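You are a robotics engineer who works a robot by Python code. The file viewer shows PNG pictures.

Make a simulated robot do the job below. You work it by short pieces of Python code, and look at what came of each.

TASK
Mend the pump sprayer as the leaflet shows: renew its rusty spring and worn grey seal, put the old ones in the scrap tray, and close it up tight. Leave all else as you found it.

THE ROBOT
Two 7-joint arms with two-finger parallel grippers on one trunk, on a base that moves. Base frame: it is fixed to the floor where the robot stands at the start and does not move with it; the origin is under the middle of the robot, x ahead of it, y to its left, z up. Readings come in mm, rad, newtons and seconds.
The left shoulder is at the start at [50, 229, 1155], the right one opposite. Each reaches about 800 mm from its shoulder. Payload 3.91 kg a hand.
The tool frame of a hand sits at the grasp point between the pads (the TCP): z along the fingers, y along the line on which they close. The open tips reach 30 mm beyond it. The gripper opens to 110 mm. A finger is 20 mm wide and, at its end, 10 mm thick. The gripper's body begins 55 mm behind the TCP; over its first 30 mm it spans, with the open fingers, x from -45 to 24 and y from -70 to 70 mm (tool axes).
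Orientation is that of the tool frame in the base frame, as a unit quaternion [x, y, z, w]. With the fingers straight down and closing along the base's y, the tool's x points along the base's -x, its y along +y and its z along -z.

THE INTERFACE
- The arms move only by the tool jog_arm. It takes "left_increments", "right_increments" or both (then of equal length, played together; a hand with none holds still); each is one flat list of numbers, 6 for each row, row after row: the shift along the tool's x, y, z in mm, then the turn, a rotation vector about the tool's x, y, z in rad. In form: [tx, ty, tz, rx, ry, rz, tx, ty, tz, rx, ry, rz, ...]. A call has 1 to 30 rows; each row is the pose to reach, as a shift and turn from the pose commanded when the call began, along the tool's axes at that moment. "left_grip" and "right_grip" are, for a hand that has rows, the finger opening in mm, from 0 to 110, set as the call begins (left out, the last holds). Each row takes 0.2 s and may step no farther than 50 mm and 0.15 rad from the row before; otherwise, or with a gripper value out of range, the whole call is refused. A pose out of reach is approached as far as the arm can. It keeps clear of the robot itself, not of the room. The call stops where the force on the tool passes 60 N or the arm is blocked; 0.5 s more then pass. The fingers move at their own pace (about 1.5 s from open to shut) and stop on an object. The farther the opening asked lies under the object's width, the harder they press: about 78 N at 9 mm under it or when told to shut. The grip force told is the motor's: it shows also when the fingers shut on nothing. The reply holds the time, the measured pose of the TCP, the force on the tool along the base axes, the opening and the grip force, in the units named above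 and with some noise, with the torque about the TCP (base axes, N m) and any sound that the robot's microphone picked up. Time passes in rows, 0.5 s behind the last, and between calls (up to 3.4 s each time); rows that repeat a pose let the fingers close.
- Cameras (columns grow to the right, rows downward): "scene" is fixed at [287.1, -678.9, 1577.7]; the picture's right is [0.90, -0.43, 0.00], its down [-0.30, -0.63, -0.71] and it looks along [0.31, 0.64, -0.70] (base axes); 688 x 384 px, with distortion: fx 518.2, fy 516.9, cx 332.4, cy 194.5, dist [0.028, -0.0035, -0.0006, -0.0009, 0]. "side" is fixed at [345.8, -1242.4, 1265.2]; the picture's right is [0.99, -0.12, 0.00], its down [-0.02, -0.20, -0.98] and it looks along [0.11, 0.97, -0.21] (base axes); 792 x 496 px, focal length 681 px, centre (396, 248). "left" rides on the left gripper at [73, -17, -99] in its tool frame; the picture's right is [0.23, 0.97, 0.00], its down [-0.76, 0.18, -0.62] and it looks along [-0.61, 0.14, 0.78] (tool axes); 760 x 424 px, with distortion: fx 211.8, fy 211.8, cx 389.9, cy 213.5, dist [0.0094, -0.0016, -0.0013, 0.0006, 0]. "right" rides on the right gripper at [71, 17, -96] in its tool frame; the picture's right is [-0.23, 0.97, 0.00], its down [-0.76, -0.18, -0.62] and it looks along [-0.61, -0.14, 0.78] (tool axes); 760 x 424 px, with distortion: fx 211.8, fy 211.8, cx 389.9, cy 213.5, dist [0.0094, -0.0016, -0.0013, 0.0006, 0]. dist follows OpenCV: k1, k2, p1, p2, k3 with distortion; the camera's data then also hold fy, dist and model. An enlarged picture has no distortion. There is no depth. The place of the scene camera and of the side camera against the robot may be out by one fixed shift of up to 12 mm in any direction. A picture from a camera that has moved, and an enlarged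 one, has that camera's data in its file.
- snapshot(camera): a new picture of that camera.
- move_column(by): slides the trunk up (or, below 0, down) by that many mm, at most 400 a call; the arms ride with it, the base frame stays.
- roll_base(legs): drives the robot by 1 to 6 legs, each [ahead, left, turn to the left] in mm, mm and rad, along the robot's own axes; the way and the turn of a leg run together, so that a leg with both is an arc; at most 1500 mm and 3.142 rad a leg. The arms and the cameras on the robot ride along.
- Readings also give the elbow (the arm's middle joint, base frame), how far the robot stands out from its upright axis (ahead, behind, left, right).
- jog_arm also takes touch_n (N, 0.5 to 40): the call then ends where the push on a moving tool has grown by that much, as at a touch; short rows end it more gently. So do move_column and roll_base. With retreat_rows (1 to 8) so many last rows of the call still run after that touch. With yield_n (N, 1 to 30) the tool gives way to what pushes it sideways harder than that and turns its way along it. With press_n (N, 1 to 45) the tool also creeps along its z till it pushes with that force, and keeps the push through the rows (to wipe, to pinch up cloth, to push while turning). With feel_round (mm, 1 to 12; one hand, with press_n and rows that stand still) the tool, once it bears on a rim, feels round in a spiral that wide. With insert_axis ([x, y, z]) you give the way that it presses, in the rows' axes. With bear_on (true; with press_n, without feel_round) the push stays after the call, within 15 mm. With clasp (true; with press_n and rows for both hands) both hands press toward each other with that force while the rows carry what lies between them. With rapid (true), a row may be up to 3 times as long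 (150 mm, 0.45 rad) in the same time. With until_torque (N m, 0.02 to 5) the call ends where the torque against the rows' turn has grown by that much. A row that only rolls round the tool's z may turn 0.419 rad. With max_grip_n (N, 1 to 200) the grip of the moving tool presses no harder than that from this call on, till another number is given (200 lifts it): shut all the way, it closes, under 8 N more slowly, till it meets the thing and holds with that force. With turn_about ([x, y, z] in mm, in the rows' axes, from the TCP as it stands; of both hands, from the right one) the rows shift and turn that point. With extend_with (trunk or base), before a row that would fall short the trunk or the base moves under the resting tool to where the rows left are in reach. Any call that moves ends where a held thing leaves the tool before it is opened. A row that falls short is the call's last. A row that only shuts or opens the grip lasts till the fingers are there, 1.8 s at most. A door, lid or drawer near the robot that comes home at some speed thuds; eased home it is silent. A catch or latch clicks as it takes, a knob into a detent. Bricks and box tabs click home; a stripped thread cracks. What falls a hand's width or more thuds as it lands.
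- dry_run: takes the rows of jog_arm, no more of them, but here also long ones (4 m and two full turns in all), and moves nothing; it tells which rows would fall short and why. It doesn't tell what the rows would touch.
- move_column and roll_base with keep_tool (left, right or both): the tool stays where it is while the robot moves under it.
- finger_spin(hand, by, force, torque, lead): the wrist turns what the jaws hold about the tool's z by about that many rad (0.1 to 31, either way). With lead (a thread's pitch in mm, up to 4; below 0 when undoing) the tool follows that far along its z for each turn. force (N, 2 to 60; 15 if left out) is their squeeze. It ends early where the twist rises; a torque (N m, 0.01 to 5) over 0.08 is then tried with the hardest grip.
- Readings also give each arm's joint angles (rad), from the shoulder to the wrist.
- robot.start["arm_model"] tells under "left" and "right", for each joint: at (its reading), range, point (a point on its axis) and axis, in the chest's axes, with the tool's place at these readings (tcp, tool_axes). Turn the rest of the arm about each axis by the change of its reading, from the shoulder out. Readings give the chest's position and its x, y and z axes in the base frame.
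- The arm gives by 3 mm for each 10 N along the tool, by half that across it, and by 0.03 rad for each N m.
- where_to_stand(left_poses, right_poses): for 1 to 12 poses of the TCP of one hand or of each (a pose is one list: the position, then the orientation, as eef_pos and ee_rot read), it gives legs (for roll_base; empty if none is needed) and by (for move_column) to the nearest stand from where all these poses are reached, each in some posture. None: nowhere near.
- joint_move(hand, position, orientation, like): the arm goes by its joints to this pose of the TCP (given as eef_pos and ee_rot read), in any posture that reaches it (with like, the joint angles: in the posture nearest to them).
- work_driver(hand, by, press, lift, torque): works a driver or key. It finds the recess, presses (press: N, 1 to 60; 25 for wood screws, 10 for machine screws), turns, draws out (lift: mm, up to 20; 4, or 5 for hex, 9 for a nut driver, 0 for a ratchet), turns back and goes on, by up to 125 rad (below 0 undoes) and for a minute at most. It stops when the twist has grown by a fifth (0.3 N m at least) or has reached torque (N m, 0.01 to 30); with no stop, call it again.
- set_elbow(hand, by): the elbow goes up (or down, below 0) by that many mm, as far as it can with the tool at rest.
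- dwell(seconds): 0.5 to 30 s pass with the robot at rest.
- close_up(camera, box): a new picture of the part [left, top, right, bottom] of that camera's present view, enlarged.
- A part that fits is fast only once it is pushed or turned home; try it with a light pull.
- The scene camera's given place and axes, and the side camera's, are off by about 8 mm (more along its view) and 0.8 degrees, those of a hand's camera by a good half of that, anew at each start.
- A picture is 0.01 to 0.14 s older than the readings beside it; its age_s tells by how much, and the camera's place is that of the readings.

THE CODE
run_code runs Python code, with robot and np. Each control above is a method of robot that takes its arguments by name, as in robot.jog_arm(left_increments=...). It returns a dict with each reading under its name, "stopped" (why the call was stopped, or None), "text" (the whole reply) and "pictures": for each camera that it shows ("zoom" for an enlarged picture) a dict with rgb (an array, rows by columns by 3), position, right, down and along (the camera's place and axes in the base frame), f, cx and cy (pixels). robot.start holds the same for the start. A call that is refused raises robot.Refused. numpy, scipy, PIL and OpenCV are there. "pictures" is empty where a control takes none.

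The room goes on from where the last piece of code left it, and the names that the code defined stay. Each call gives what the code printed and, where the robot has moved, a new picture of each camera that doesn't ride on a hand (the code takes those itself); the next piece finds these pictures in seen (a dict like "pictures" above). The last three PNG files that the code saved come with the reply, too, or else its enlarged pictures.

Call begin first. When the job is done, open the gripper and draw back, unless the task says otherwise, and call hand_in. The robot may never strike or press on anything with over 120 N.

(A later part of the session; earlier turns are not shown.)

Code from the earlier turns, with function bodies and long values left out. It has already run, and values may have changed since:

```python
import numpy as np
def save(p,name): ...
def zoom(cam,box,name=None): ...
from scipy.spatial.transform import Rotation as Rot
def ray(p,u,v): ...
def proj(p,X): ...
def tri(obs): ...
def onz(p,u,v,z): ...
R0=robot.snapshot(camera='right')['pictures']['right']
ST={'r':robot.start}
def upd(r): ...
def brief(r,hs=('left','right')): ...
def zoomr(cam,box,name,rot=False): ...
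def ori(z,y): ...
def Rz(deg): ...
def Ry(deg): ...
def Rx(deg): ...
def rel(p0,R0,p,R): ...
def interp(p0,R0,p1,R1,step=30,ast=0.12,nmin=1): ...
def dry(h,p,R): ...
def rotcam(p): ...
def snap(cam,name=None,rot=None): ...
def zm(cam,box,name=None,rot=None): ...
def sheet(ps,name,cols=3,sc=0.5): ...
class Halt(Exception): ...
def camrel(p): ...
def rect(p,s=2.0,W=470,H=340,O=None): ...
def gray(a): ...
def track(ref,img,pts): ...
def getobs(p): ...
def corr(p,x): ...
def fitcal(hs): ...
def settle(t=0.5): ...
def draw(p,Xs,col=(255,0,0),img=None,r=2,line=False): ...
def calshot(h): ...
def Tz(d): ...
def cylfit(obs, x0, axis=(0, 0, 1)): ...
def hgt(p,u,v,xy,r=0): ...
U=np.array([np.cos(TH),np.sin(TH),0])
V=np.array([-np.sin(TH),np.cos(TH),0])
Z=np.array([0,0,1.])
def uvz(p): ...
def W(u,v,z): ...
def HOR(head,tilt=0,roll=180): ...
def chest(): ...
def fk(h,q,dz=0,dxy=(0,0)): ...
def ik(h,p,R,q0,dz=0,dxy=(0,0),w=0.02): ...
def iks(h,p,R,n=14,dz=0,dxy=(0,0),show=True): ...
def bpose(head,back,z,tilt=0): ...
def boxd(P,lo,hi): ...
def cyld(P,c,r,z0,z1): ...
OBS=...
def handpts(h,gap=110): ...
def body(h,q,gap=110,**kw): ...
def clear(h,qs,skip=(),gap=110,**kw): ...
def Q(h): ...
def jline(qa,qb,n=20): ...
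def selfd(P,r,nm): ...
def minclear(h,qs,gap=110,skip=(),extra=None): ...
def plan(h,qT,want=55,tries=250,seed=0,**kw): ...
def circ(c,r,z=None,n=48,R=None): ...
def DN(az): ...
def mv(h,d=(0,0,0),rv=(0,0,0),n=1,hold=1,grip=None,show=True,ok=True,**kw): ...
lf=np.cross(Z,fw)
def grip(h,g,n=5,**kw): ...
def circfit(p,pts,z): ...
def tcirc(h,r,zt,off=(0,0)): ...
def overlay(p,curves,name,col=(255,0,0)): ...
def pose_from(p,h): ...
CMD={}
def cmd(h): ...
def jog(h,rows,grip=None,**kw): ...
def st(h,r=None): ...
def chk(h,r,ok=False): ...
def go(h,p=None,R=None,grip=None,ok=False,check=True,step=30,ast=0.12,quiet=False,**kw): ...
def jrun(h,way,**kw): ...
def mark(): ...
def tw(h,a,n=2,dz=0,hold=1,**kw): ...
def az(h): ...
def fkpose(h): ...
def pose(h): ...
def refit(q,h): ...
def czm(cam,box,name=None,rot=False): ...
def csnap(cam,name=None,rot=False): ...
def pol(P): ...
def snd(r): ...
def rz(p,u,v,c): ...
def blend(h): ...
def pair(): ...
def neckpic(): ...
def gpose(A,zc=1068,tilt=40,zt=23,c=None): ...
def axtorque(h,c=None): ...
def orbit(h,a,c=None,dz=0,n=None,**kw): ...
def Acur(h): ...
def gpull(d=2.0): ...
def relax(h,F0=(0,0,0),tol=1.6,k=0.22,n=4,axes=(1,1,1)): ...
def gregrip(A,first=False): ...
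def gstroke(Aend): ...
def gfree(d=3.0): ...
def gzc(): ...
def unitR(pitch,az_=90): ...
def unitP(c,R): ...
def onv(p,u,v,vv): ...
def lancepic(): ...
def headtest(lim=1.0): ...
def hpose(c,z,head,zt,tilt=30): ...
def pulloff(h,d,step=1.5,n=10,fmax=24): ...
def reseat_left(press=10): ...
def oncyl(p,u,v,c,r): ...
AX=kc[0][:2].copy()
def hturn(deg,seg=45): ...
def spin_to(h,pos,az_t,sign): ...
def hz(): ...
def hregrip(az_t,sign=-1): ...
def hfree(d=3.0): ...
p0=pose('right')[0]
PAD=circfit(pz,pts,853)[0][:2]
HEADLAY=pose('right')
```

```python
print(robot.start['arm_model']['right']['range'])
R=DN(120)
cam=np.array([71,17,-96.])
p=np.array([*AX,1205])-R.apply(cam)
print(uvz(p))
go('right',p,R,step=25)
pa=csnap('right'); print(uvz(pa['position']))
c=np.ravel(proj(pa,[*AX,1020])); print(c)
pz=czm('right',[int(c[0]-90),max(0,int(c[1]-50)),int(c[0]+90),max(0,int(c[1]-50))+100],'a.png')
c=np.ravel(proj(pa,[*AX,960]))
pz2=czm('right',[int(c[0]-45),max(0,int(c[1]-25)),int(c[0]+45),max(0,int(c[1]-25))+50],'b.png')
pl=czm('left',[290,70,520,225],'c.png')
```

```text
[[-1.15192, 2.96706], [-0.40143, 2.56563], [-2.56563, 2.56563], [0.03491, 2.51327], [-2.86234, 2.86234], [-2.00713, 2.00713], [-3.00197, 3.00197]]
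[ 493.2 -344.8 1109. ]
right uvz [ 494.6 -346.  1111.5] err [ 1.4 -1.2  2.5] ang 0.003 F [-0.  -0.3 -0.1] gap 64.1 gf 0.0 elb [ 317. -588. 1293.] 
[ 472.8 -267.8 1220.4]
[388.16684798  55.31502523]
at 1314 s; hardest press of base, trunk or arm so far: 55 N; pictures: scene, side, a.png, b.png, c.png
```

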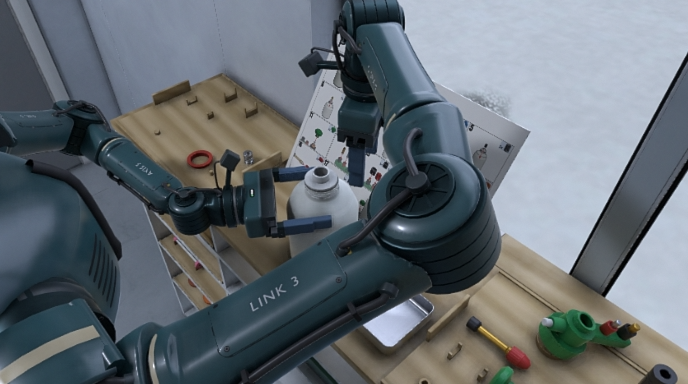

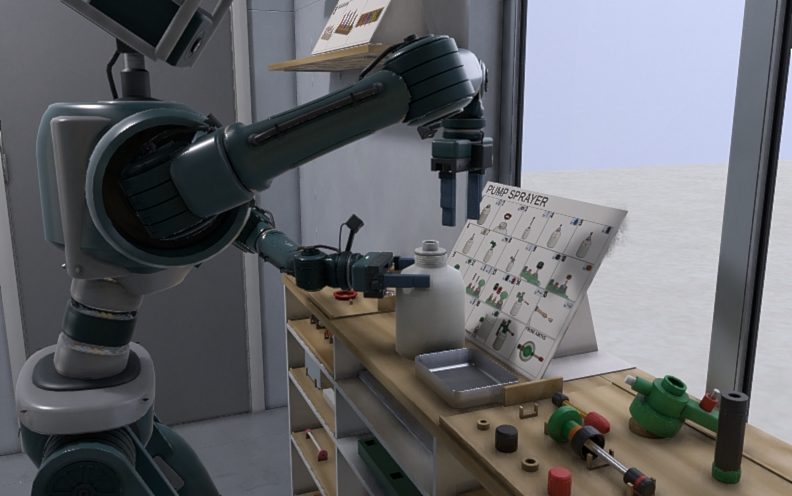

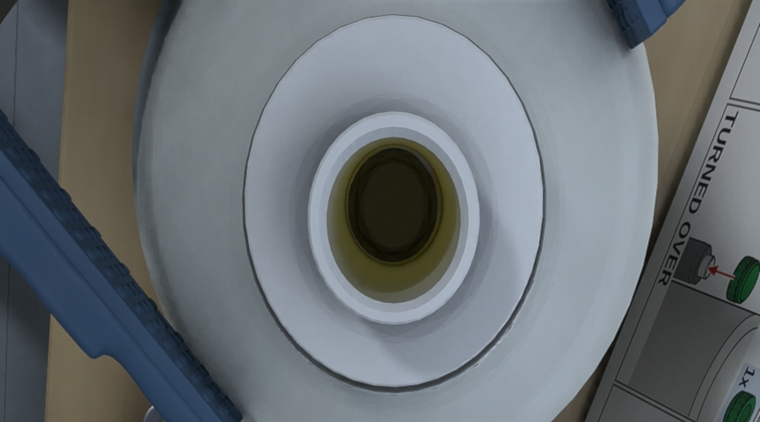

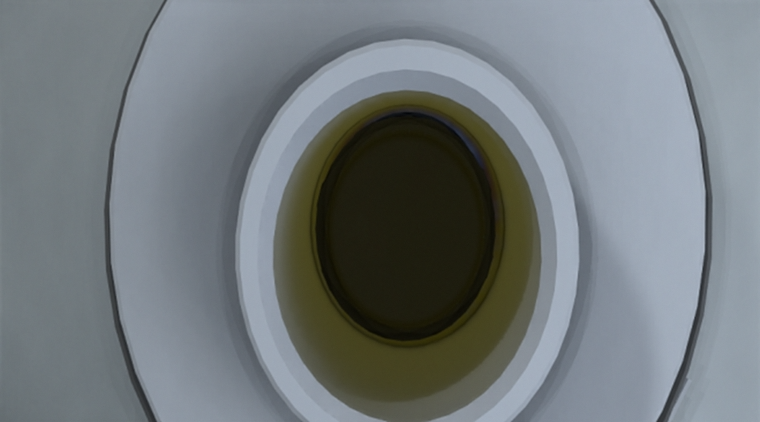

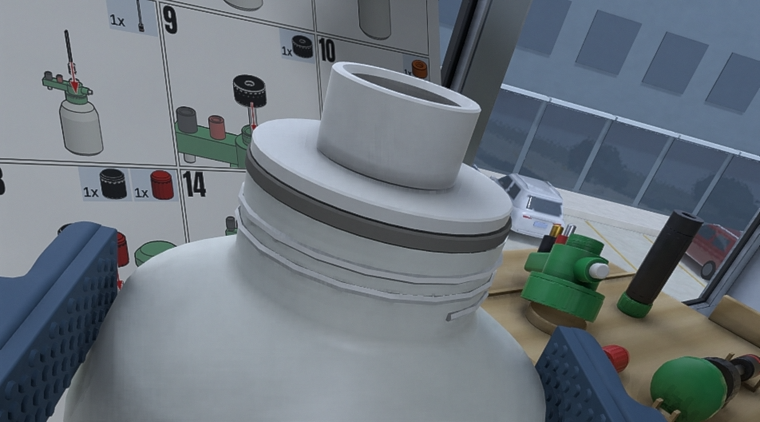

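```python
col=[(393,111),(308,215),(480,213),(394,324),(331,145),(456,143),(333,293),(455,292)]
fl=[(393,15),(245,200),(542,198),(394,387),(284,72),(503,72),(290,330),(497,330)]
bore=[(394,137),(328,218),(460,216),(394,303)]
for z in (1033,1036,1039):
    x,e=circfit(pz,col,z); print('collar',z,uvz([x[0],x[1],z]),x[2],e)
for z in (1020,1023,1026):
    x,e=circfit(pz,fl,z); print('flange',z,uvz([x[0],x[1],z]),x[2],e)
x,e=circfit(pz,bore,1034); print('bore',uvz([x[0],x[1],z]),x[2],e)
ps=czm('side',[405,232,455,272],'a.png')
NC=circfit(pz,col,1036)[0][:2]
overlay(pl,[circ(NC,13.8,1036),circ(NC,13.8,1023),circ(NC,26.5,1023),circ(NC,27,1020),circ(NC,27,1017)],'b.png')
overlay(ps,[circ(NC,13.8,1036),circ(NC,26.5,1023),circ(NC,27,1017)],'c.png')
```

```text
collar 1033 [ 475.1 -275.3 1033. ] 14.5 0.1
collar 1036 [ 475.  -275.2 1036. ] 14.3 0.1
collar 1039 [ 475.1 -275.1 1039. ] 14.0 0.0
flange 1020 [ 474.9 -275.2 1020. ] 26.6 0.4
flange 1023 [ 475.  -275.1 1023. ] 26.2 0.5
flange 1026 [ 474.9 -274.9 1026. ] 25.8 0.4
bore [ 475.1 -275.3 1026. ] 11.2 0.1
at 1314 s; hardest press of base, trunk or arm so far: 55 N; pictures: a.png, b.png, c.png
```

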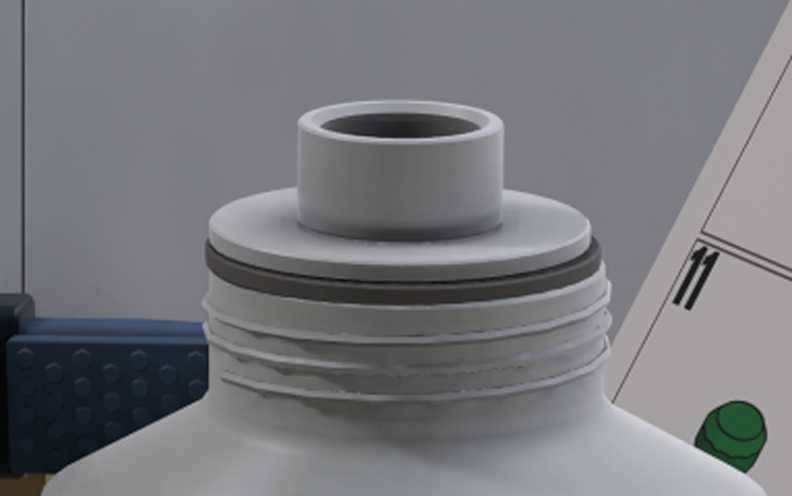

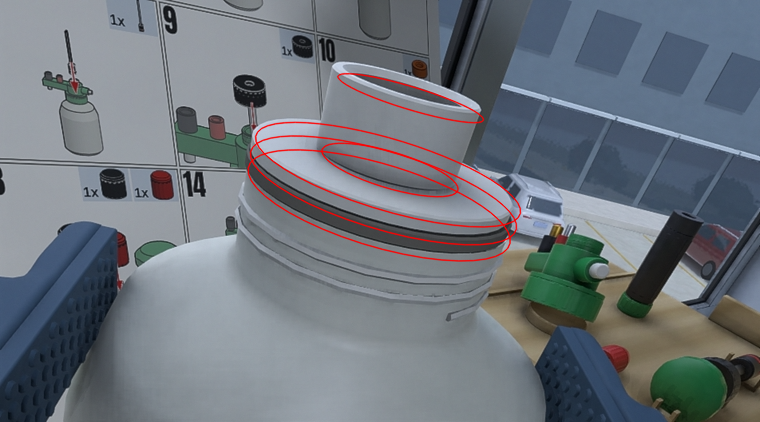

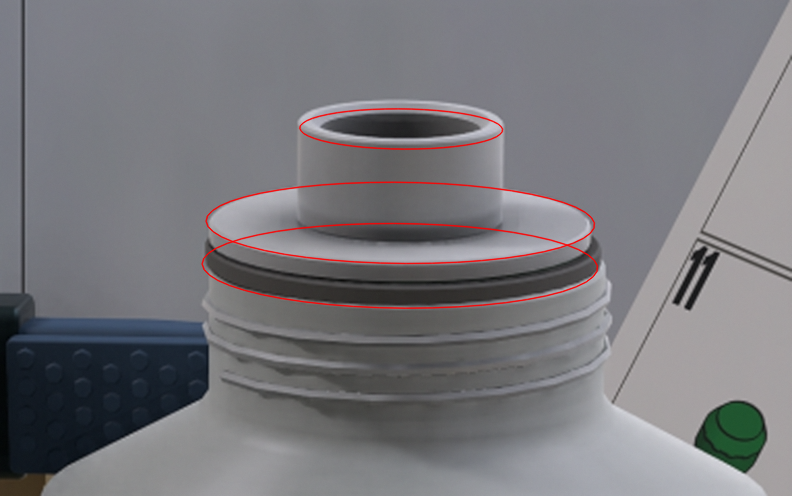

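```python
AX0=AX.copy(); AX=np.array(NC)
go('right',[*AX,1085],DN(150),grip=50,step=20)
print(dry('right',np.array([*AX,1245]),DN(150)))
go('right',[*AX,1055.5],DN(150),step=5,touch_n=4)
grip('right',15,n=7,max_grip_n=40); settle(); print(relax('right')); st('right')
BGRIP=pose('right')
for k in range(3):
    mv('right',Z*2,n=2,show=False); settle(); st('right')
    if ST['r']['right_mean force'][2]<-12: break
st('left')
czm('left',[290,70,520,225],'c.png');
```

```text
right uvz [ 474.1 -273.7 1082.5] err [-0.9  1.6 -2.5] ang 0.005 F [0.  0.2 0.2] gap 50.0 gf 0.0 elb [ 339. -541. 1277.] 
every row is in reach
right uvz [ 474.5 -276.4 1056.4] err [-0.5 -1.1  0.9] ang 0.008 F [ 0.2 -0.1  0.3] gap 50.0 gf 0.2 elb [ 339. -544. 1263.] 
right uvz [ 474.9 -276.4 1056.3] F [-0.   0.1  0. ] T [ 0.   -0.03  0.  ] gap 26.5 gf 38.2 
[-0.3 -0.3 -0.2]
right uvz [ 474.8 -276.4 1056.3] F [-0.3 -0.3 -0.2] T [-0.02 -0.02  0.02] gap 26.5 gf 38.1 
right uvz [ 475.2 -275.  1058.3] F [ 0.5 -0.1 -0.9] T [ 0.01 -0.    0.  ] gap 26.5 gf 37.8 
right uvz [ 475.3 -276.5 1059.1] F [ 0.2  0.3 -0.5] T [-0.   -0.01 -0.02] gap 26.5 gf 38.4 
right uvz [ 474.6 -276.  1061.4] F [-0.  -0.1 -0.9] T [-0.02 -0.02  0.  ] gap 26.5 gf 38.5 
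left uvz [ 457.1 -263.1  984.8] F [0.2 0.1 5.7] T [-0.07 -0.02  0.02] gap 105.4 gf 67.2
at 1325 s; hardest press of base, trunk or arm so far: 55 N; pictures: scene, side, c.png
```

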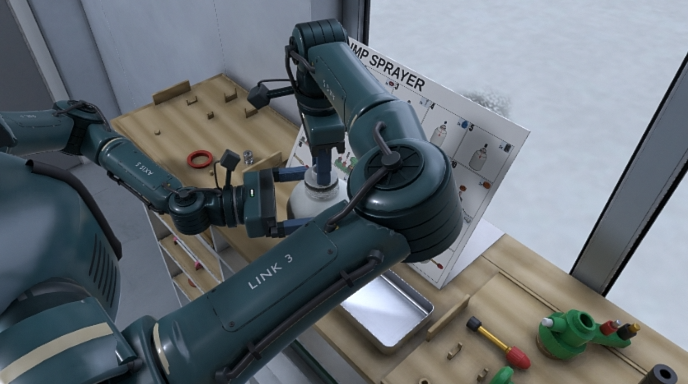

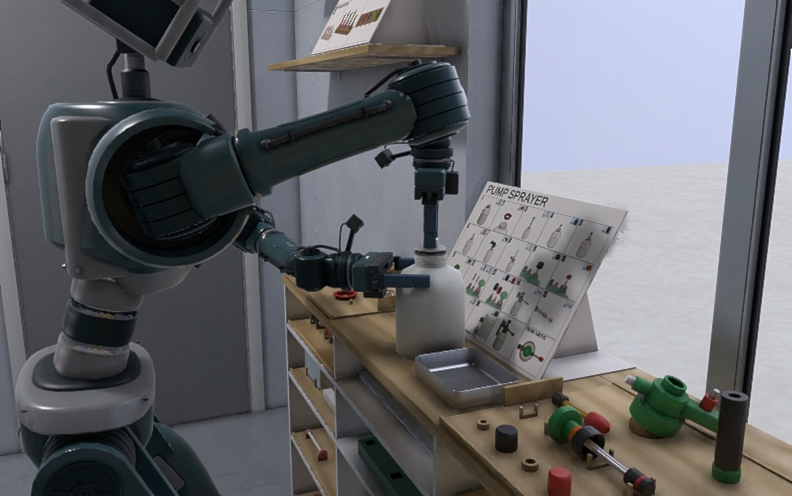

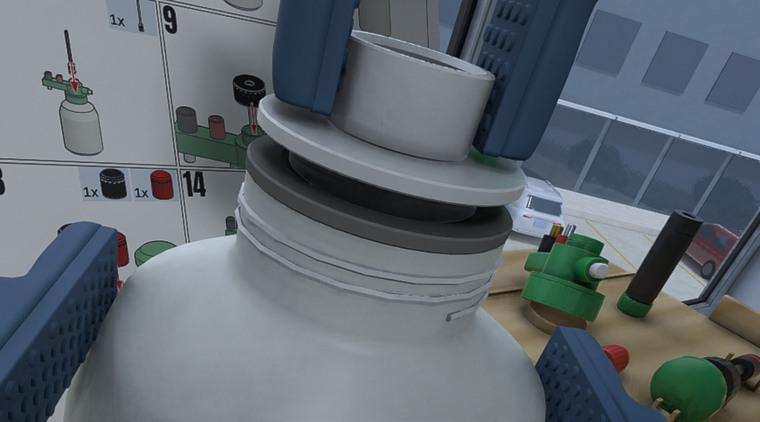

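```python
go('right',[*AX,1150],DN(150),step=8,touch_n=3)
a=czm('side',[370,160,490,280],'a.png')
go('right',[*AX,1245],DN(150),step=8,touch_n=3)
ps=czm('side',[360,110,500,280],'b.png')
pl=csnap('left','c.png'); st('left'); print(Q('right'),ST['r'].keys())
```

```text
right uvz [ 475.  -275.5 1149.8] err [-0.  -0.3 -0.2] ang 0.005 F [-0.5  0.1 -0.8] gap 26.5 gf 38.0 elb [ 325. -532. 1302.] 
right uvz [ 473.4 -276.2 1244.1] err [-1.6 -1.  -0.9] ang 0.005 F [-0.3  0.1 -0.9] gap 26.5 gf 37.9 elb [ 309. -509. 1343.] 
left uvz [ 457.2 -263.1  984.8] F [-0.3  0.1  5.6] T [-0.11 -0.04  0.01] gap 105.2 gf 66.8 
[ 2.143  0.133 -1.609  1.091 -1.075  1.857 -1.597] dict_keys(['stopped', 'text', 't', 'left_eef_pos', 'left_ee_rot', 'left_force', 'left_mean force', 'left_wrist_torque', 'left_finger_gap', 'left_gripper_force', 'left_joint angles', 'left_elbow', 'right_eef_pos', 'right_ee_rot', 'right_force', 'right_mean force', 'right_wrist_torque', 'right_finger_gap', 'right_gripper_force', 'right_joint angles', 'right_elbow', 'trunk travel left (down, up)', 'robot x, y, heading', 'stands out', 'chest position', 'chest axes', 'hardest press of base, trunk or arm so far', 'stops so far', 'pictures'])
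at 1334 s; hardest press of base, trunk or arm so far: 55 N; pictures: scene, side, a.png, b.png, c.png
```

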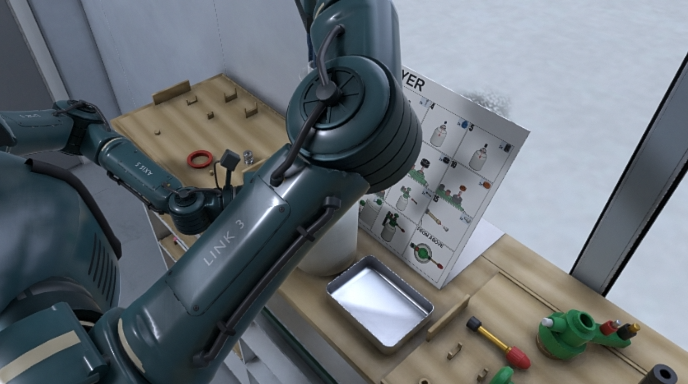

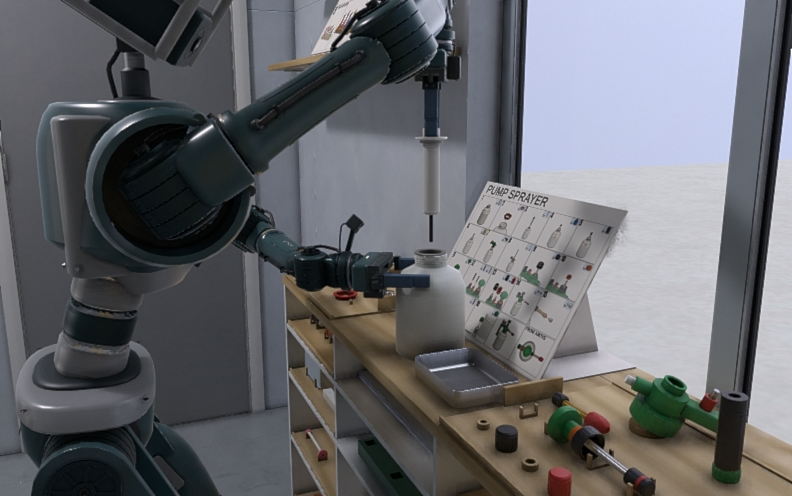

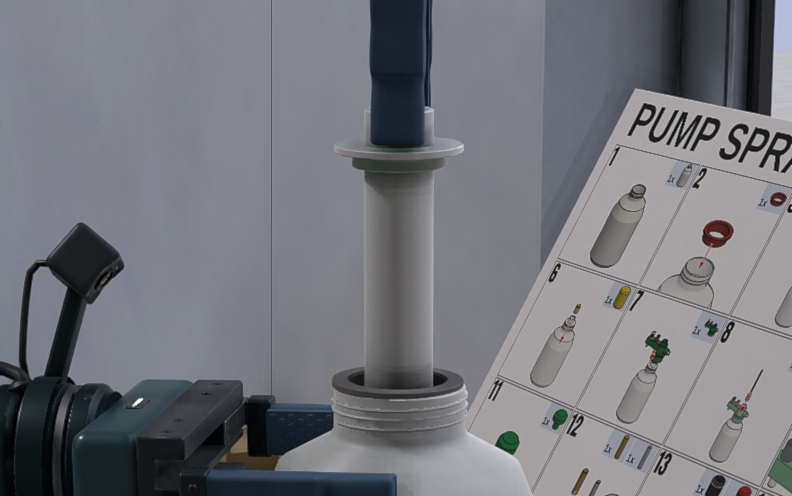

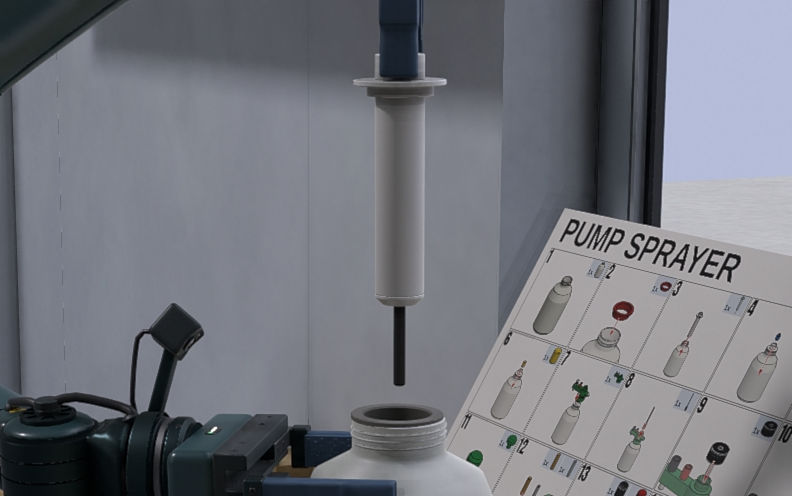

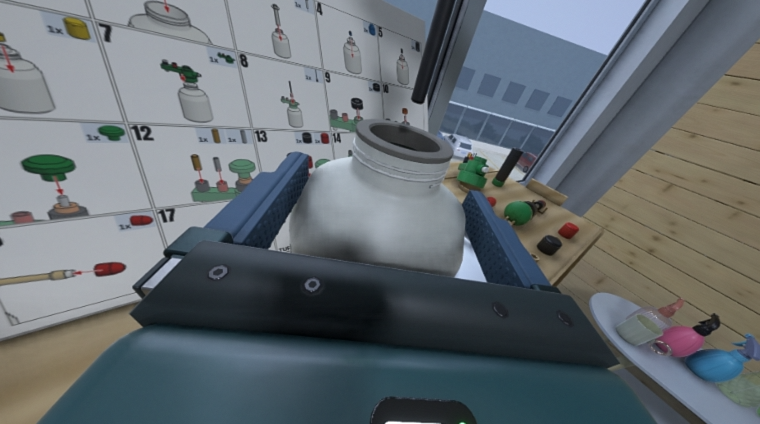

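```python
for nm,(u,v) in dict(mouth=(376,55),flange=(355,82),step=(368,95),bot=(376,303),tip=(395,385),seal=(352,413)).items(): print(nm,hgt(ps,u,v,AX))
print(pose('right')[0])
CMD.pop('left',None)
mv('left',Z*3,n=2,grip=110,hold=4); settle(); st('left')
mv('left',Z*10,n=2); settle(); st('left')
pl=czm('left',[290,70,520,225],'a.png')
print(Q('left'))
```

```text
mouth 1225.0
flange 1210.1
step 1202.9
bot 1084.6
tip 1036.6
seal 1019.9
[ 532.1211415  -131.26840503 1244.06605736]
left uvz [ 458.4 -264.4  985.6] F [0.  0.3 0.4] T [0.   0.05 0.01] gap 110.0 gf 0.1 
left uvz [ 458.4 -264.4  985.6] F [ 0.1 -0.3 -0. ] T [-0.   -0.01 -0.04] gap 110.0 gf 0.0 
left uvz [ 457.4 -263.6  995.3] F [-0.5 -1.1 -1.6] T [-0.01  0.   -0.02] gap 110.0 gf 0.2 
left uvz [ 457.3 -263.8  995.2] F [ 0.1  0.5 -0. ] T [-0.02  0.01  0.  ] gap 110.0 gf 0.0 
[ 0.888  0.646 -1.51   2.112 -0.7   -0.85  -1.515]
at 1338 s; hardest press of base, trunk or arm so far: 55 N; pictures: scene, side, a.png
```

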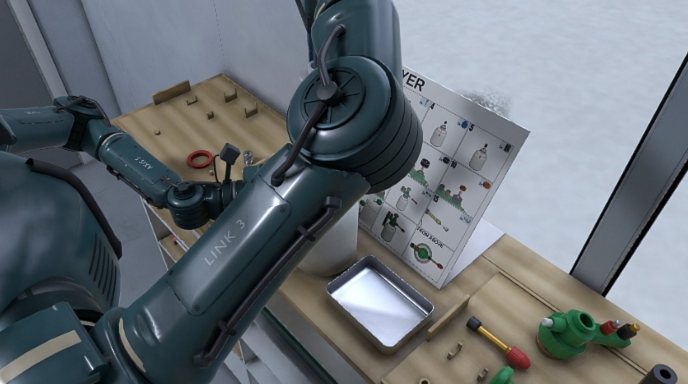

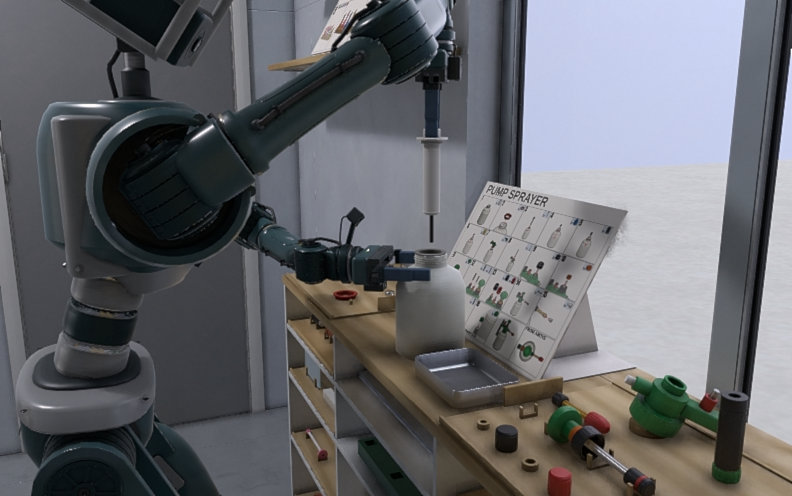

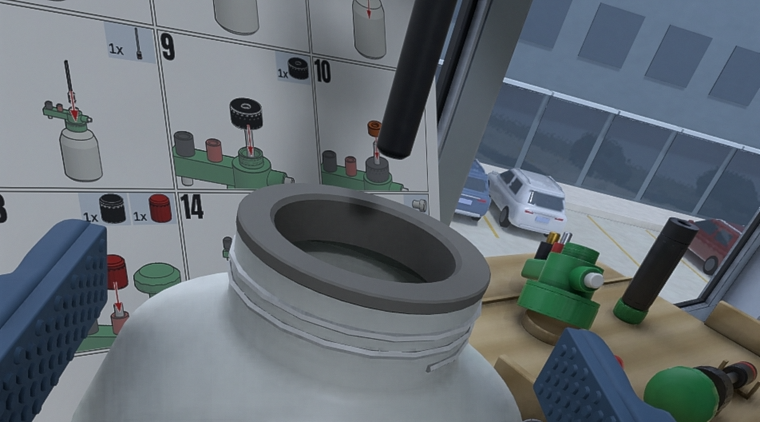

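```python
import copy
def dvec(m,th): m,th=np.radians([m,th]); return U*np.cos(m)*np.cos(th)+V*np.sin(m)*np.cos(th)+Z*np.sin(th)
GL=55
def pourpose(M,m,th,phi=0):
    x=dvec(m,th); z=dvec(m+90,0); y=np.cross(z,x)
    R=Rot.from_matrix(np.column_stack([x,y,z]))
    R=R*Rot.from_rotvec([np.radians(phi),0,0])
    return np.asarray(M)-x*GL,R
print((pourpose(W(0,0,0),-125,90)[1].inv()*HOR(-35)).magnitude())
print([uvz(pourpose(W(0,0,0),-125,0,ph)[1].apply([0,0,100])) for ph in (20,-20)])
OBS0=dict(OBS); 
OBS['head']=lambda P: np.linalg.norm(P-np.array([635,-675,880]),axis=1)-70
OBS['neck']=lambda P: np.maximum(np.hypot(P[:,0]-475,P[:,1]+275)-29,P[:,2]-1021)
q=Q('left')
p,R=pourpose([*AX,1225],-125,90); q,e,a=ik('left',p,R,q); print('hand-over',q.round(2),e,a,clear('left',q,gap=30))
for M,m in [(W(450,-450,1030),-130),(W(445,-470,1010),-130),(W(450,-450,1030),-120)]:
    print(uvz(M),m); qq=q.copy()
    for th in (60,30,0,-25,-50):
        p,R=pourpose(M+Z*(max(th,0)*1.8),m,th); qq,e,a=ik('left',p,R,qq); print('  ',th,qq.round(2),round(e,1),clear('left',qq,gap=30),round(float(selfd(*body('left',qq,30)))))
    d=dvec(m,0); Rr=HOR(m+180); pr=M+d*(14+30)
    o=iks('right',pr,Rr,show=False)
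    for mg,qr,k in o[:4]: print('   right',k,round(mg,2),qr.round(2),clear('right',qr,gap=10))
```

```text
1.958010289948917e-16
[array([ 77. , -53.9,  34.2]), array([ 77. , -53.9, -34.2])]
hand-over [ 1.37  0.61 -1.39  2.24  0.02 -1.01 -1.75] 0.0007055101397219238 7.422741330958562e-06 {}
[ 450. -450. 1030.] -130
   60 [ 1.39  0.13 -1.68  1.86 -0.25 -1.05 -2.01] 0.0 {'bottle': (59, 'hand'), 'neck': (44, 'hand')} 121
   30 [ 1.51  0.14 -1.89  1.83 -0.33 -1.05 -2.27] 0.0 {'bottle': (24, 'hand'), 'neck': (22, 'hand')} 134
   0 [ 1.62  0.07 -2.09  1.79 -0.36 -1.1  -2.56] 0.0 {'bottle': (-12, 'hand'), 'neck': (19, 'hand')} 138
   -25 [ 1.8  -0.01 -2.19  1.82 -0.25 -1.15 -2.86] 0.0 {'bottle': (4, 'hand'), 'neck': (6, 'hand')} 130
   -50 [ 2.07 -0.21 -2.35  1.84 -0.09 -1.2  -3.  ] 0.0 {'bottle': (27, 'hand'), 'neck': (14, 'hand')} 81
   right 8 0.35 [ 1.24  1.51 -1.77  2.16 -2.25 -0.44  0.32] {}
   right 9 0.35 [ 0.86  1.51 -1.37  2.16 -2.3  -0.42  0.36] {}
   right 11 0.35 [ 0.66  1.5  -1.16  2.16 -2.33 -0.41  0.38] {}
   right 10 0.35 [-0.03  1.43 -0.42  2.16  0.56  0.34 -2.54] {}
[ 445. -470. 1010.] -130
   60 [ 1.35  0.06 -1.7   1.79 -0.3  -1.06 -1.99] 0.0 {'bottle': (56, 'hand'), 'neck': (37, 'hand')} 116
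   30 [ 1.46  0.07 -1.91  1.76 -0.36 -1.07 -2.25] 0.0 {'bottle': (28, 'hand'), 'neck': (26, 'hand')} 129
   0 [ 1.57 -0.   -2.11  1.72 -0.37 -1.12 -2.55] 0.0 {'tray': (60, 'hand'), 'bottle': (8, 'hand'), 'neck': (37, 'hand')} 133
   -25 [ 1.75 -0.08 -2.2   1.75 -0.25 -1.17 -2.85] 0.0 {'bottle': (-3, 'hand'), 'neck': (27, 'hand')} 130
   -50 [ 2.01 -0.29 -2.36  1.77 -0.07 -1.22 -3.  ] 0.0 {'bottle': (25, 'hand'), 'neck': (31, 'hand')} 80
   right 8 0.41 [ 1.18  1.53 -1.77  2.11 -2.34 -0.53  0.37] {'parts': (79, 'hand')}
   right 9 0.41 [ 0.74  1.52 -1.32  2.11 -2.37 -0.51  0.4 ] {'parts': (79, 'hand')}
   right 11 0.41 [ 0.56  1.52 -1.14  2.11 -2.39 -0.51  0.41] {'parts': (79, 'hand')}
   right 5 0.41 [-0.2   0.48  0.32  2.11 -1.33  0.95 -1.05] {'parts': (79, 'hand')}
[ 450. -450. 1030.] -120
   60 [ 1.39  0.04 -1.69  1.85 -0.23 -1.3  -2.02] 0.0 {'bottle': (65, 'hand'), 'neck': (49, 'hand')} 98
   30 [ 1.51  0.06 -1.9   1.84 -0.23 -1.31 -2.31] 0.0 {'bottle': (34, 'hand'), 'neck': (34, 'hand')} 108
   0 [ 1.63 -0.01 -2.09  1.81 -0.21 -1.34 -2.61] 0.0 {'bottle': (-1, 'hand'), 'neck': (32, 'hand')} 111
   -25 [ 1.8  -0.09 -2.17  1.84 -0.07 -1.36 -2.91] 0.0 {'bottle': (6, 'hand'), 'neck': (18, 'hand')} 109
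   -50 [ 2.13 -0.33 -2.34  1.84  0.17 -1.33 -3.  ] 0.0 {'bottle': (33, 'hand'), 'neck': (22, 'hand')} 61
   right 0 0.49 [ 1.42  1.46 -1.91  2.02  0.49  0.6  -2.4 ] {}
   right 1 0.49 [ 1.09  1.46 -1.56  2.02  0.42  0.58 -2.34] {}
   right 12 0.49 [ 0.92  1.46 -1.37  2.02  0.38  0.57 -2.3 ] {}
   right 10 0.49 [ 0.26  1.4  -0.65  2.02  0.14  0.55 -2.1 ] {}
at 1338 s; hardest press of base, trunk or arm so far: 55 N; pictures: none, as the robot has not moved
```

```python
q1=np.array([1.37,0.61,-1.39,2.24,0.02,-1.01,-1.75])
for M,m,phi in [(W(450,-450,1010),-125,-30),(W(450,-450,1000),-125,-45),(W(450,-450,990),-110,-45),(W(450,-450,1000),-140,-45),(W(450,-450,990),-125,-60)]:
    print(uvz(M),m,phi); qq=q1.copy()
    for th in (60,30,0,-25,-50):
        ph=phi*min(1,(90-th)/90)
        p,R=pourpose(M+Z*(max(th,0)*2),m,th,ph); qq,e,a=ik('left',p,R,qq); 
        if th<=0: print('  ',th,qq.round(2),round(e,1),clear('left',qq,gap=30),round(float(selfd(*body('left',qq,30)))))
```

```text
[ 450. -450. 1010.] -125 -30
   0 [ 1.93 -0.04 -2.13  1.78  0.49 -0.86 -2.76] 0.0 {'bottle': (-2, 'hand'), 'neck': (25, 'hand')} 108
   -25 [ 2.12 -0.25 -2.2   1.75  0.71 -1.01 -3.  ] 0.0 {'bottle': (29, 'hand'), 'neck': (30, 'hand')} 69
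   -50 [ 2.29 -0.4  -2.31  1.82  0.67 -1.09 -3.  ] 18.1 {'bottle': (39, 'hand'), 'neck': (28, 'hand')} 27
[ 450. -450. 1000.] -125 -45
   0 [ 2.11 -0.17 -2.24  1.66  1.04 -0.58 -3.  ] 0.0 {'bottle': (8, 'hand'), 'neck': (25, 'hand')} 84
   -25 [ 2.32 -0.4  -2.32  1.69  1.09 -0.75 -3.  ] 8.0 {'bottle': (33, 'hand'), 'neck': (34, 'hand')} 22
   -50 [ 2.3  -0.4  -2.29  1.81  0.86 -1.07 -3.  ] 33.0 {'bottle': (39, 'hand'), 'neck': (34, 'hand')} 25
[ 450. -450.  990.] -110 -45
   0 [ 1.82 -0.09 -1.95  1.67  0.92 -1.11 -3.  ] 0.0 {'tray': (72, 'hand'), 'bottle': (24, 'hand'), 'neck': (40, 'hand')} 115
   -25 [ 2.18 -0.4  -2.2   1.62  1.21 -1.09 -3.  ] 9.6 {'bottle': (39, 'hand'), 'neck': (62, 'hand')} 44
   -50 [ 2.15 -0.4  -2.17  1.73  1.02 -1.36 -3.  ] 42.3 {'bottle': (20, 'hand'), 'neck': (48, 'hand')} 45
[ 450. -450. 1000.] -140 -45
   0 [ 2.29 -0.35 -2.54  1.59  0.15 -0.09 -2.04] 0.0 {'bottle': (4, 'hand'), 'neck': (7, 'hand')} 35
   -25 [ 2.36 -0.4  -2.42  1.67  0.89 -0.47 -3.  ] 4.1 {'bottle': (21, 'hand'), 'neck': (15, 'hand')} 17
   -50 [ 2.36 -0.4  -2.38  1.81  0.64 -0.84 -3.  ] 23.1 {'bottle': (29, 'hand'), 'neck': (15, 'hand')} 16
[ 450. -450.  990.] -125 -60
   0 [ 2.33 -0.4  -2.5   1.63  1.4  -0.22 -3.  ] 12.0 {'tray': (66, 'hand'), 'bottle': (2, 'hand'), 'neck': (22, 'hand')} 22
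   -25 [ 2.32 -0.4  -2.34  1.7   1.21 -0.72 -3.  ] 24.4 {'bottle': (25, 'hand'), 'neck': (38, 'hand')} 23
   -50 [ 2.26 -0.4  -2.25  1.78  1.03 -1.12 -3.  ] 47.8 {'bottle': (19, 'hand'), 'neck': (48, 'hand')} 31
at 1338 s; hardest press of base, trunk or arm so far: 55 N; pictures: none, as the robot has not moved
```

```python
for M,m,phi in [(W(450,-445,1075),-125,0),(W(450,-445,1075),-125,15)]:
    print(uvz(M),m,phi); qq=q1.copy()
    for th in (60,30,0,-25,-50):
        ph=phi*min(1,(90-th)/90)
        p,R=pourpose(M+Z*(max(th,0)*1.5),m,th,ph); qq,e,a=ik('left',p,R,qq); 
        if th<=0: print('  ',th,qq.round(2),round(e,1),clear('left',qq,gap=30),round(float(selfd(*body('left',qq,30)))))
CMD.pop('left',None)
fwd=HOR(-35).apply([0,0,1])
go('left',np.array([*AX,1005])-fwd*70,HOR(-35),step=10,touch_n=5)
go('left',np.array([*AX,1170])-fwd*70,HOR(-35),grip=70,step=20)
pl=csnap('left'); c=np.ravel(proj(pl,[*AX,1170])); print(c)
pl=czm('left',[int(c[0]-200),int(max(c[1]-130,0)),int(c[0]+200),int(max(c[1]-130,0))+223])
t=pose('right')[0]
overlay(pl,[circ(t,14,1225),circ(t,26,1210),circ(t,14,1170),circ(t,14,1120)],'a.png')
```

```text
[ 450. -445. 1075.] -125 0
   0 [ 1.74  0.07 -2.05  1.88 -0.18 -1.21 -2.61] 0.0 {'bottle': (13, 'hand'), 'neck': (21, 'hand')} 124
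   -25 [ 1.93 -0.01 -2.14  1.9  -0.06 -1.22 -2.9 ] 0.0 {'bottle': (28, 'hand'), 'neck': (18, 'hand')} 105
   -50 [ 2.23 -0.23 -2.3   1.9   0.11 -1.2  -3.  ] 0.0 {'bottle': (56, 'hand'), 'neck': (37, 'hand')} 55
[ 450. -445. 1075.] -125 15
   0 [ 1.63  0.03 -2.11  1.79 -0.51 -1.36 -2.5 ] 0.0 {'bottle': (-1, 'hand'), 'neck': (21, 'hand')} 130
   -25 [ 1.82  0.   -2.21  1.83 -0.45 -1.3  -2.76] 0.0 {'bottle': (13, 'hand'), 'neck': (2, 'hand')} 129
   -50 [ 2.04 -0.08 -2.31  1.87 -0.35 -1.22 -3.  ] 0.0 {'bottle': (41, 'hand'), 'neck': (26, 'hand')} 95
left uvz [ 417.7 -234.6 1004. ] err [ 0.   0.5 -1. ] ang 0.005 F [ 0.3 -0.  -0.2] gap 110.0 gf 0.1 elb [ 228.  174. 1020.] 
left uvz [ 416.8 -236.  1170.3] err [-0.9 -0.9  0.3] ang 0.004 F [ 0.2 -0.4 -0.2] gap 70.2 gf 0.1 elb [ 285.  168. 1118.] 
[389.58216421 159.24515209]
at 1343 s; hardest press of base, trunk or arm so far: 55 N; pictures: scene, side, a.png
```

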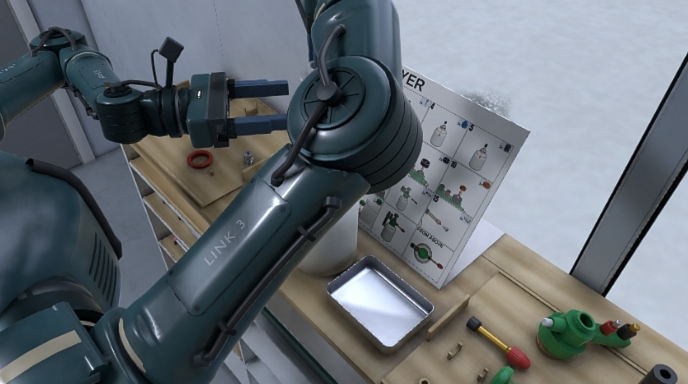

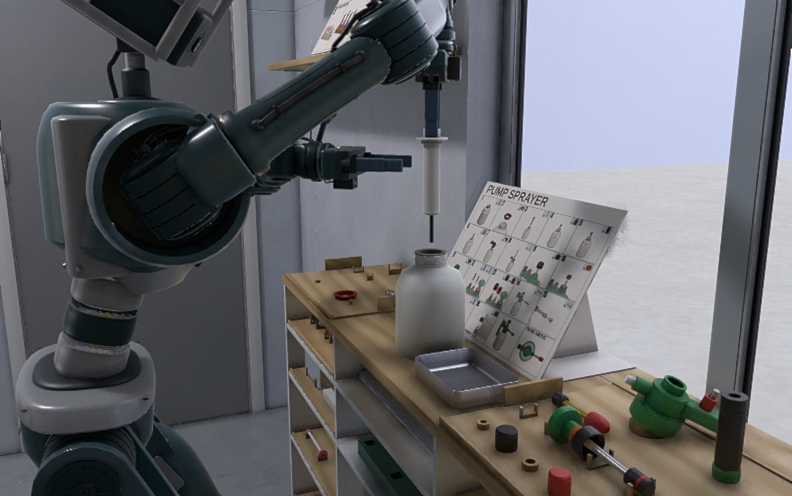

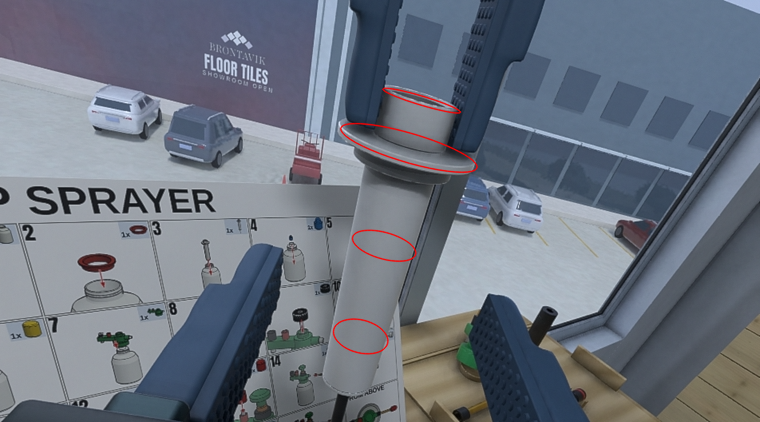

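```python
t=pose('right')[0]
go('left',np.array([t[0],t[1],1170])+lf*1.0+fwd*(-4),HOR(-35),step=10,touch_n=3)
grip('left',10,n=8,max_grip_n=45); settle(); st('left'); st('right')
grip('right',50,n=4); settle(); st('left'); CMD.pop('right',None); CMD.pop('left',None)
go('right',pose('right')[0]+Z*25,DN(150),step=8)
go('right',W(440,-440,1265),DN(150),step=25)
pl=czm('left',[250,20,530,176],'a.png')
ps=czm('side',[360,110,500,280],'b.png')
```

```text
left uvz [ 472.3 -274.3 1170.6] err [-0.2 -0.8  0.6] ang 0.005 F [-0.2 -0.1  0.3] gap 70.2 gf 0.1 elb [ 312.  130. 1119.] 
left uvz [ 471.5 -274.  1170.8] F [-0.  -0.1  0.1] T [ 0.    0.   -0.02] gap 26.5 gf 45.8 
left uvz [ 471.5 -274.  1170.8] F [-0.3  0.1 -0.2] T [-0.04 -0.05 -0.06] gap 26.5 gf 45.5 
right uvz [ 475.1 -276.6 1244. ] F [ 0.3  0.  -0.5] T [0.05 0.03 0.06] gap 26.5 gf 38.4 
right uvz [ 475.1 -276.6 1244. ] F [0.1 0.1 0. ] T [ 0.    0.01 -0.02] gap 50.4 gf 0.1 
left uvz [ 471.5 -274.  1170.7] F [-0.1 -0.1  0. ] T [-0.03  0.01 -0.04] gap 26.5 gf 45.4 
right uvz [ 476.1 -275.9 1270.4] err [0.9 0.7 1.4] ang 0.006 F [ 0.1  0.1 -0.1] gap 50.4 gf 0.0 elb [ 300. -496. 1356.] 
right uvz [ 441.1 -440.2 1265.2] err [ 1.1 -0.2  0.2] ang 0.008 F [ 0.3 -0.2 -0.4] gap 50.4 gf 0.1 elb [ 243. -644. 1356.] 
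at 1357 s; hardest press of base, trunk or arm so far: 55 N; pictures: scene, side, a.png, b.png
```

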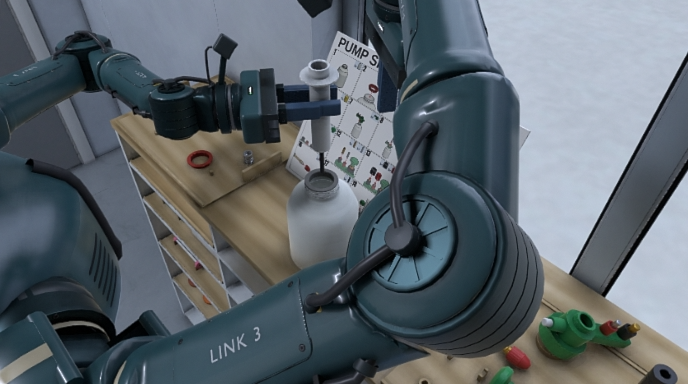

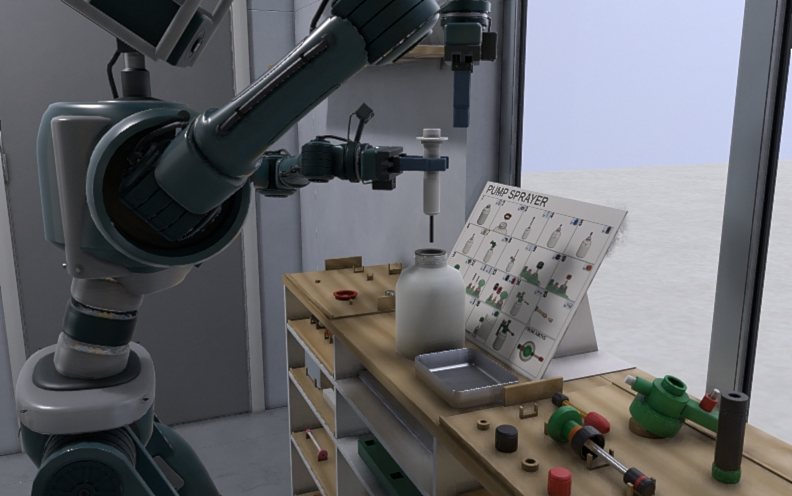

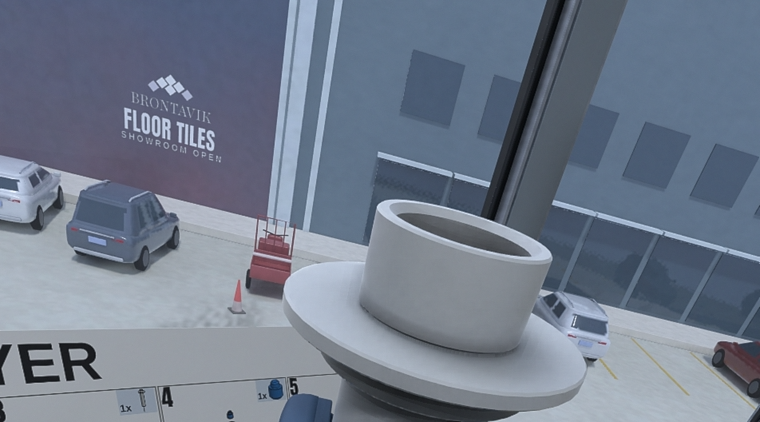

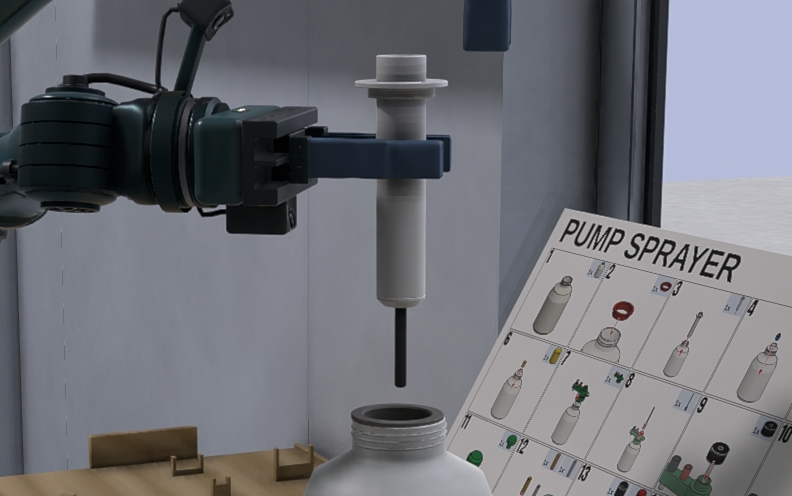

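```python
tL,RLp=pose('left')
xy,res=cylfit([(pl,369,250,0),(pl,540,300,0),(ps,377,68,0),(ps,425,68,0)],AX); print(uvz([*xy[:2],0]),xy[2],res)
MO=RLp.inv().apply(np.array([xy[0],xy[1],1225])-tL); print('mouth in tool',MO)
def bar_curves(h='left',MO_=None):
    t,R=pose(h); o=MO if MO_ is None else MO_
    return [circ(t+R.apply(o-[k,0,0]),r,R=R*Rot.from_rotvec([0,np.pi/2,0])) for k,r in ((0,14),(0,11),(14,26))]
overlay(pl,bar_curves(),'a.png')
M=W(450,-450,1085); m_=-125; d0=dvec(m_,0)
pR=M+d0*110; RR=HOR(m_+180)
print(dry('right',W(400,-560,1220),DN(55)))
go('right',W(400,-560,1220),DN(55),step=25)
print(Q('right'))
print(dry('right',pR,RR))
```

```text
[ 474.9 -275.9    0. ] 13.8 [ 0.3  0.4 -0.4 -0.3]
mouth in tool [54.36594772 -0.6402623   3.97852186]
every row is in reach
right uvz [ 399.3 -558.8 1218.5] err [-0.7  1.2 -1.5] ang 0.007 F [0.2 0.1 0. ] gap 50.4 gf 0.0 elb [ 164. -727. 1334.] 
[ 2.583  0.941 -2.138  1.721 -0.986  1.784 -0.288]
every row is in reach
at 1361 s; hardest press of base, trunk or arm so far: 55 N; pictures: scene, side, a.png
```

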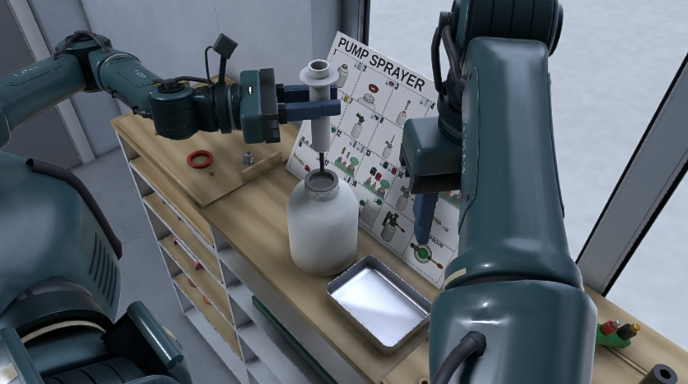

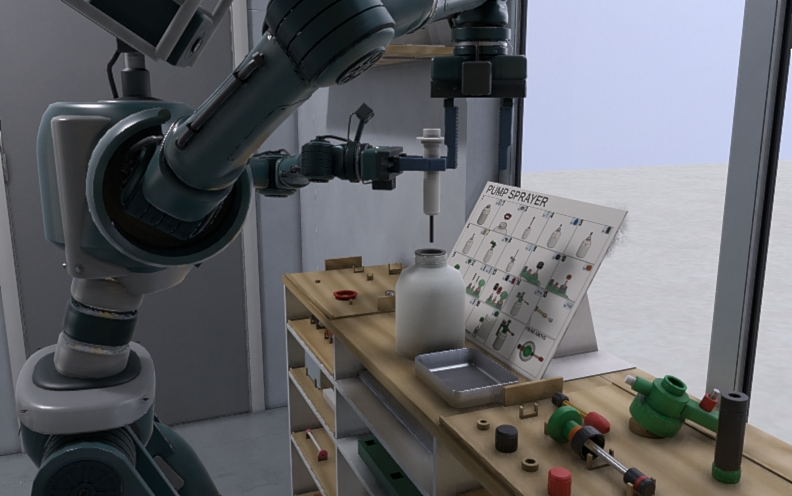

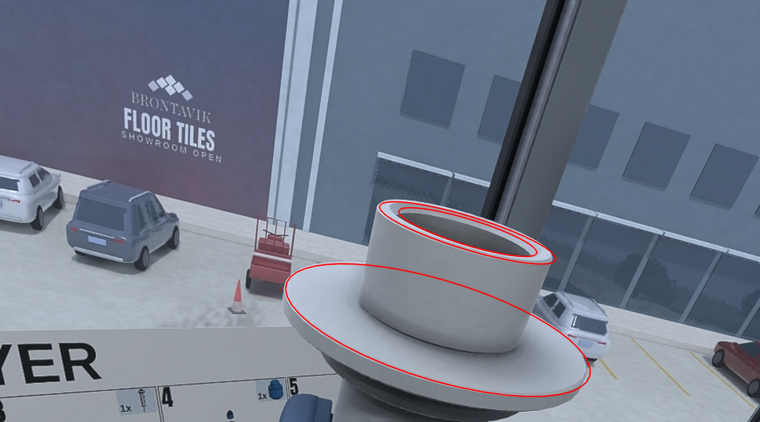

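```python
for u,v in [(222,215),(180,180),(100,205),(50,120),(150,125)]:
    print([uvz(onz(pr,u,v,z)).round() for z in (700,850)])
qq=Q('right'); p0,R0=pose('right')
for pp,Rr in interp(p0,R0,pR,RR,40,0.3):
    qq,e,a=ik('right',pp,Rr,qq); P=fk('right',qq)[2]; print(qq.round(2),'elb',uvz(P[3]).round(),'wr',uvz(P[5]).round(),clear('right',qq))
```

```text
Traceback (most recent call last):
  File "code145", line 3, in <module>
    print([uvz(onz(pr,u,v,z)).round() for z in (700,850)])
               ~~~^^^^^^^^^^
  File "code5", line 29, in onz
    o,d=ray(p,u,v); return (o+d*(z-o[2])/d[2]).round(1)
        ~~~^^^^^^^
  File "code5", line 6, in ray
    f=p['f']; fy=p.get('fy',f)
      ~^^^^^
IndexError: only integers, slices (`:`), ellipsis (`...`), numpy.newaxis (`None`) and integer or boolean arrays are valid indices
at 1361 s; hardest press of base, trunk or arm so far: 55 N; pictures: none, as the robot has not moved
```

```python
prr=csnap('right','a.png')
qq=Q('right'); p0,R0=pose('right')
for pp,Rr in interp(p0,R0,pR,RR,40,0.3):
    qq,e,a=ik('right',pp,Rr,qq); P=fk('right',qq)[2]; print(qq.round(2),'elb',uvz(P[3]).round(),'wr',uvz(P[5]).round(),clear('right',qq))
```

```text
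[ 2.58  1.14 -2.12  1.86 -1.01  1.58 -0.28] elb [ 133. -761. 1291.] wr [ 368. -597. 1380.] {}
[ 2.57  1.34 -2.12  1.99 -1.04  1.38 -0.31] elb [ 102. -785. 1240.] wr [ 340. -631. 1338.] {}
[ 2.54  1.55 -2.14  2.1  -1.06  1.17 -0.4 ] elb [  68. -797. 1185.] wr [ 316. -660. 1286.] {}
[ 2.51  1.75 -2.23  2.17 -1.02  0.95 -0.58] elb [  33. -795. 1134.] wr [ 296. -681. 1224.] {}
[ 2.58  1.94 -2.44  2.19 -0.9   0.79 -0.86] elb [   6. -780. 1080.] wr [ 284. -694. 1156.] {}
[ 2.46  1.98 -2.57  2.16 -0.42  0.63 -1.47] elb [ -12. -775. 1074.] wr [ 278. -696. 1085.] {}
at 1361 s; hardest press of base, trunk or arm so far: 55 N; pictures: a.png
```

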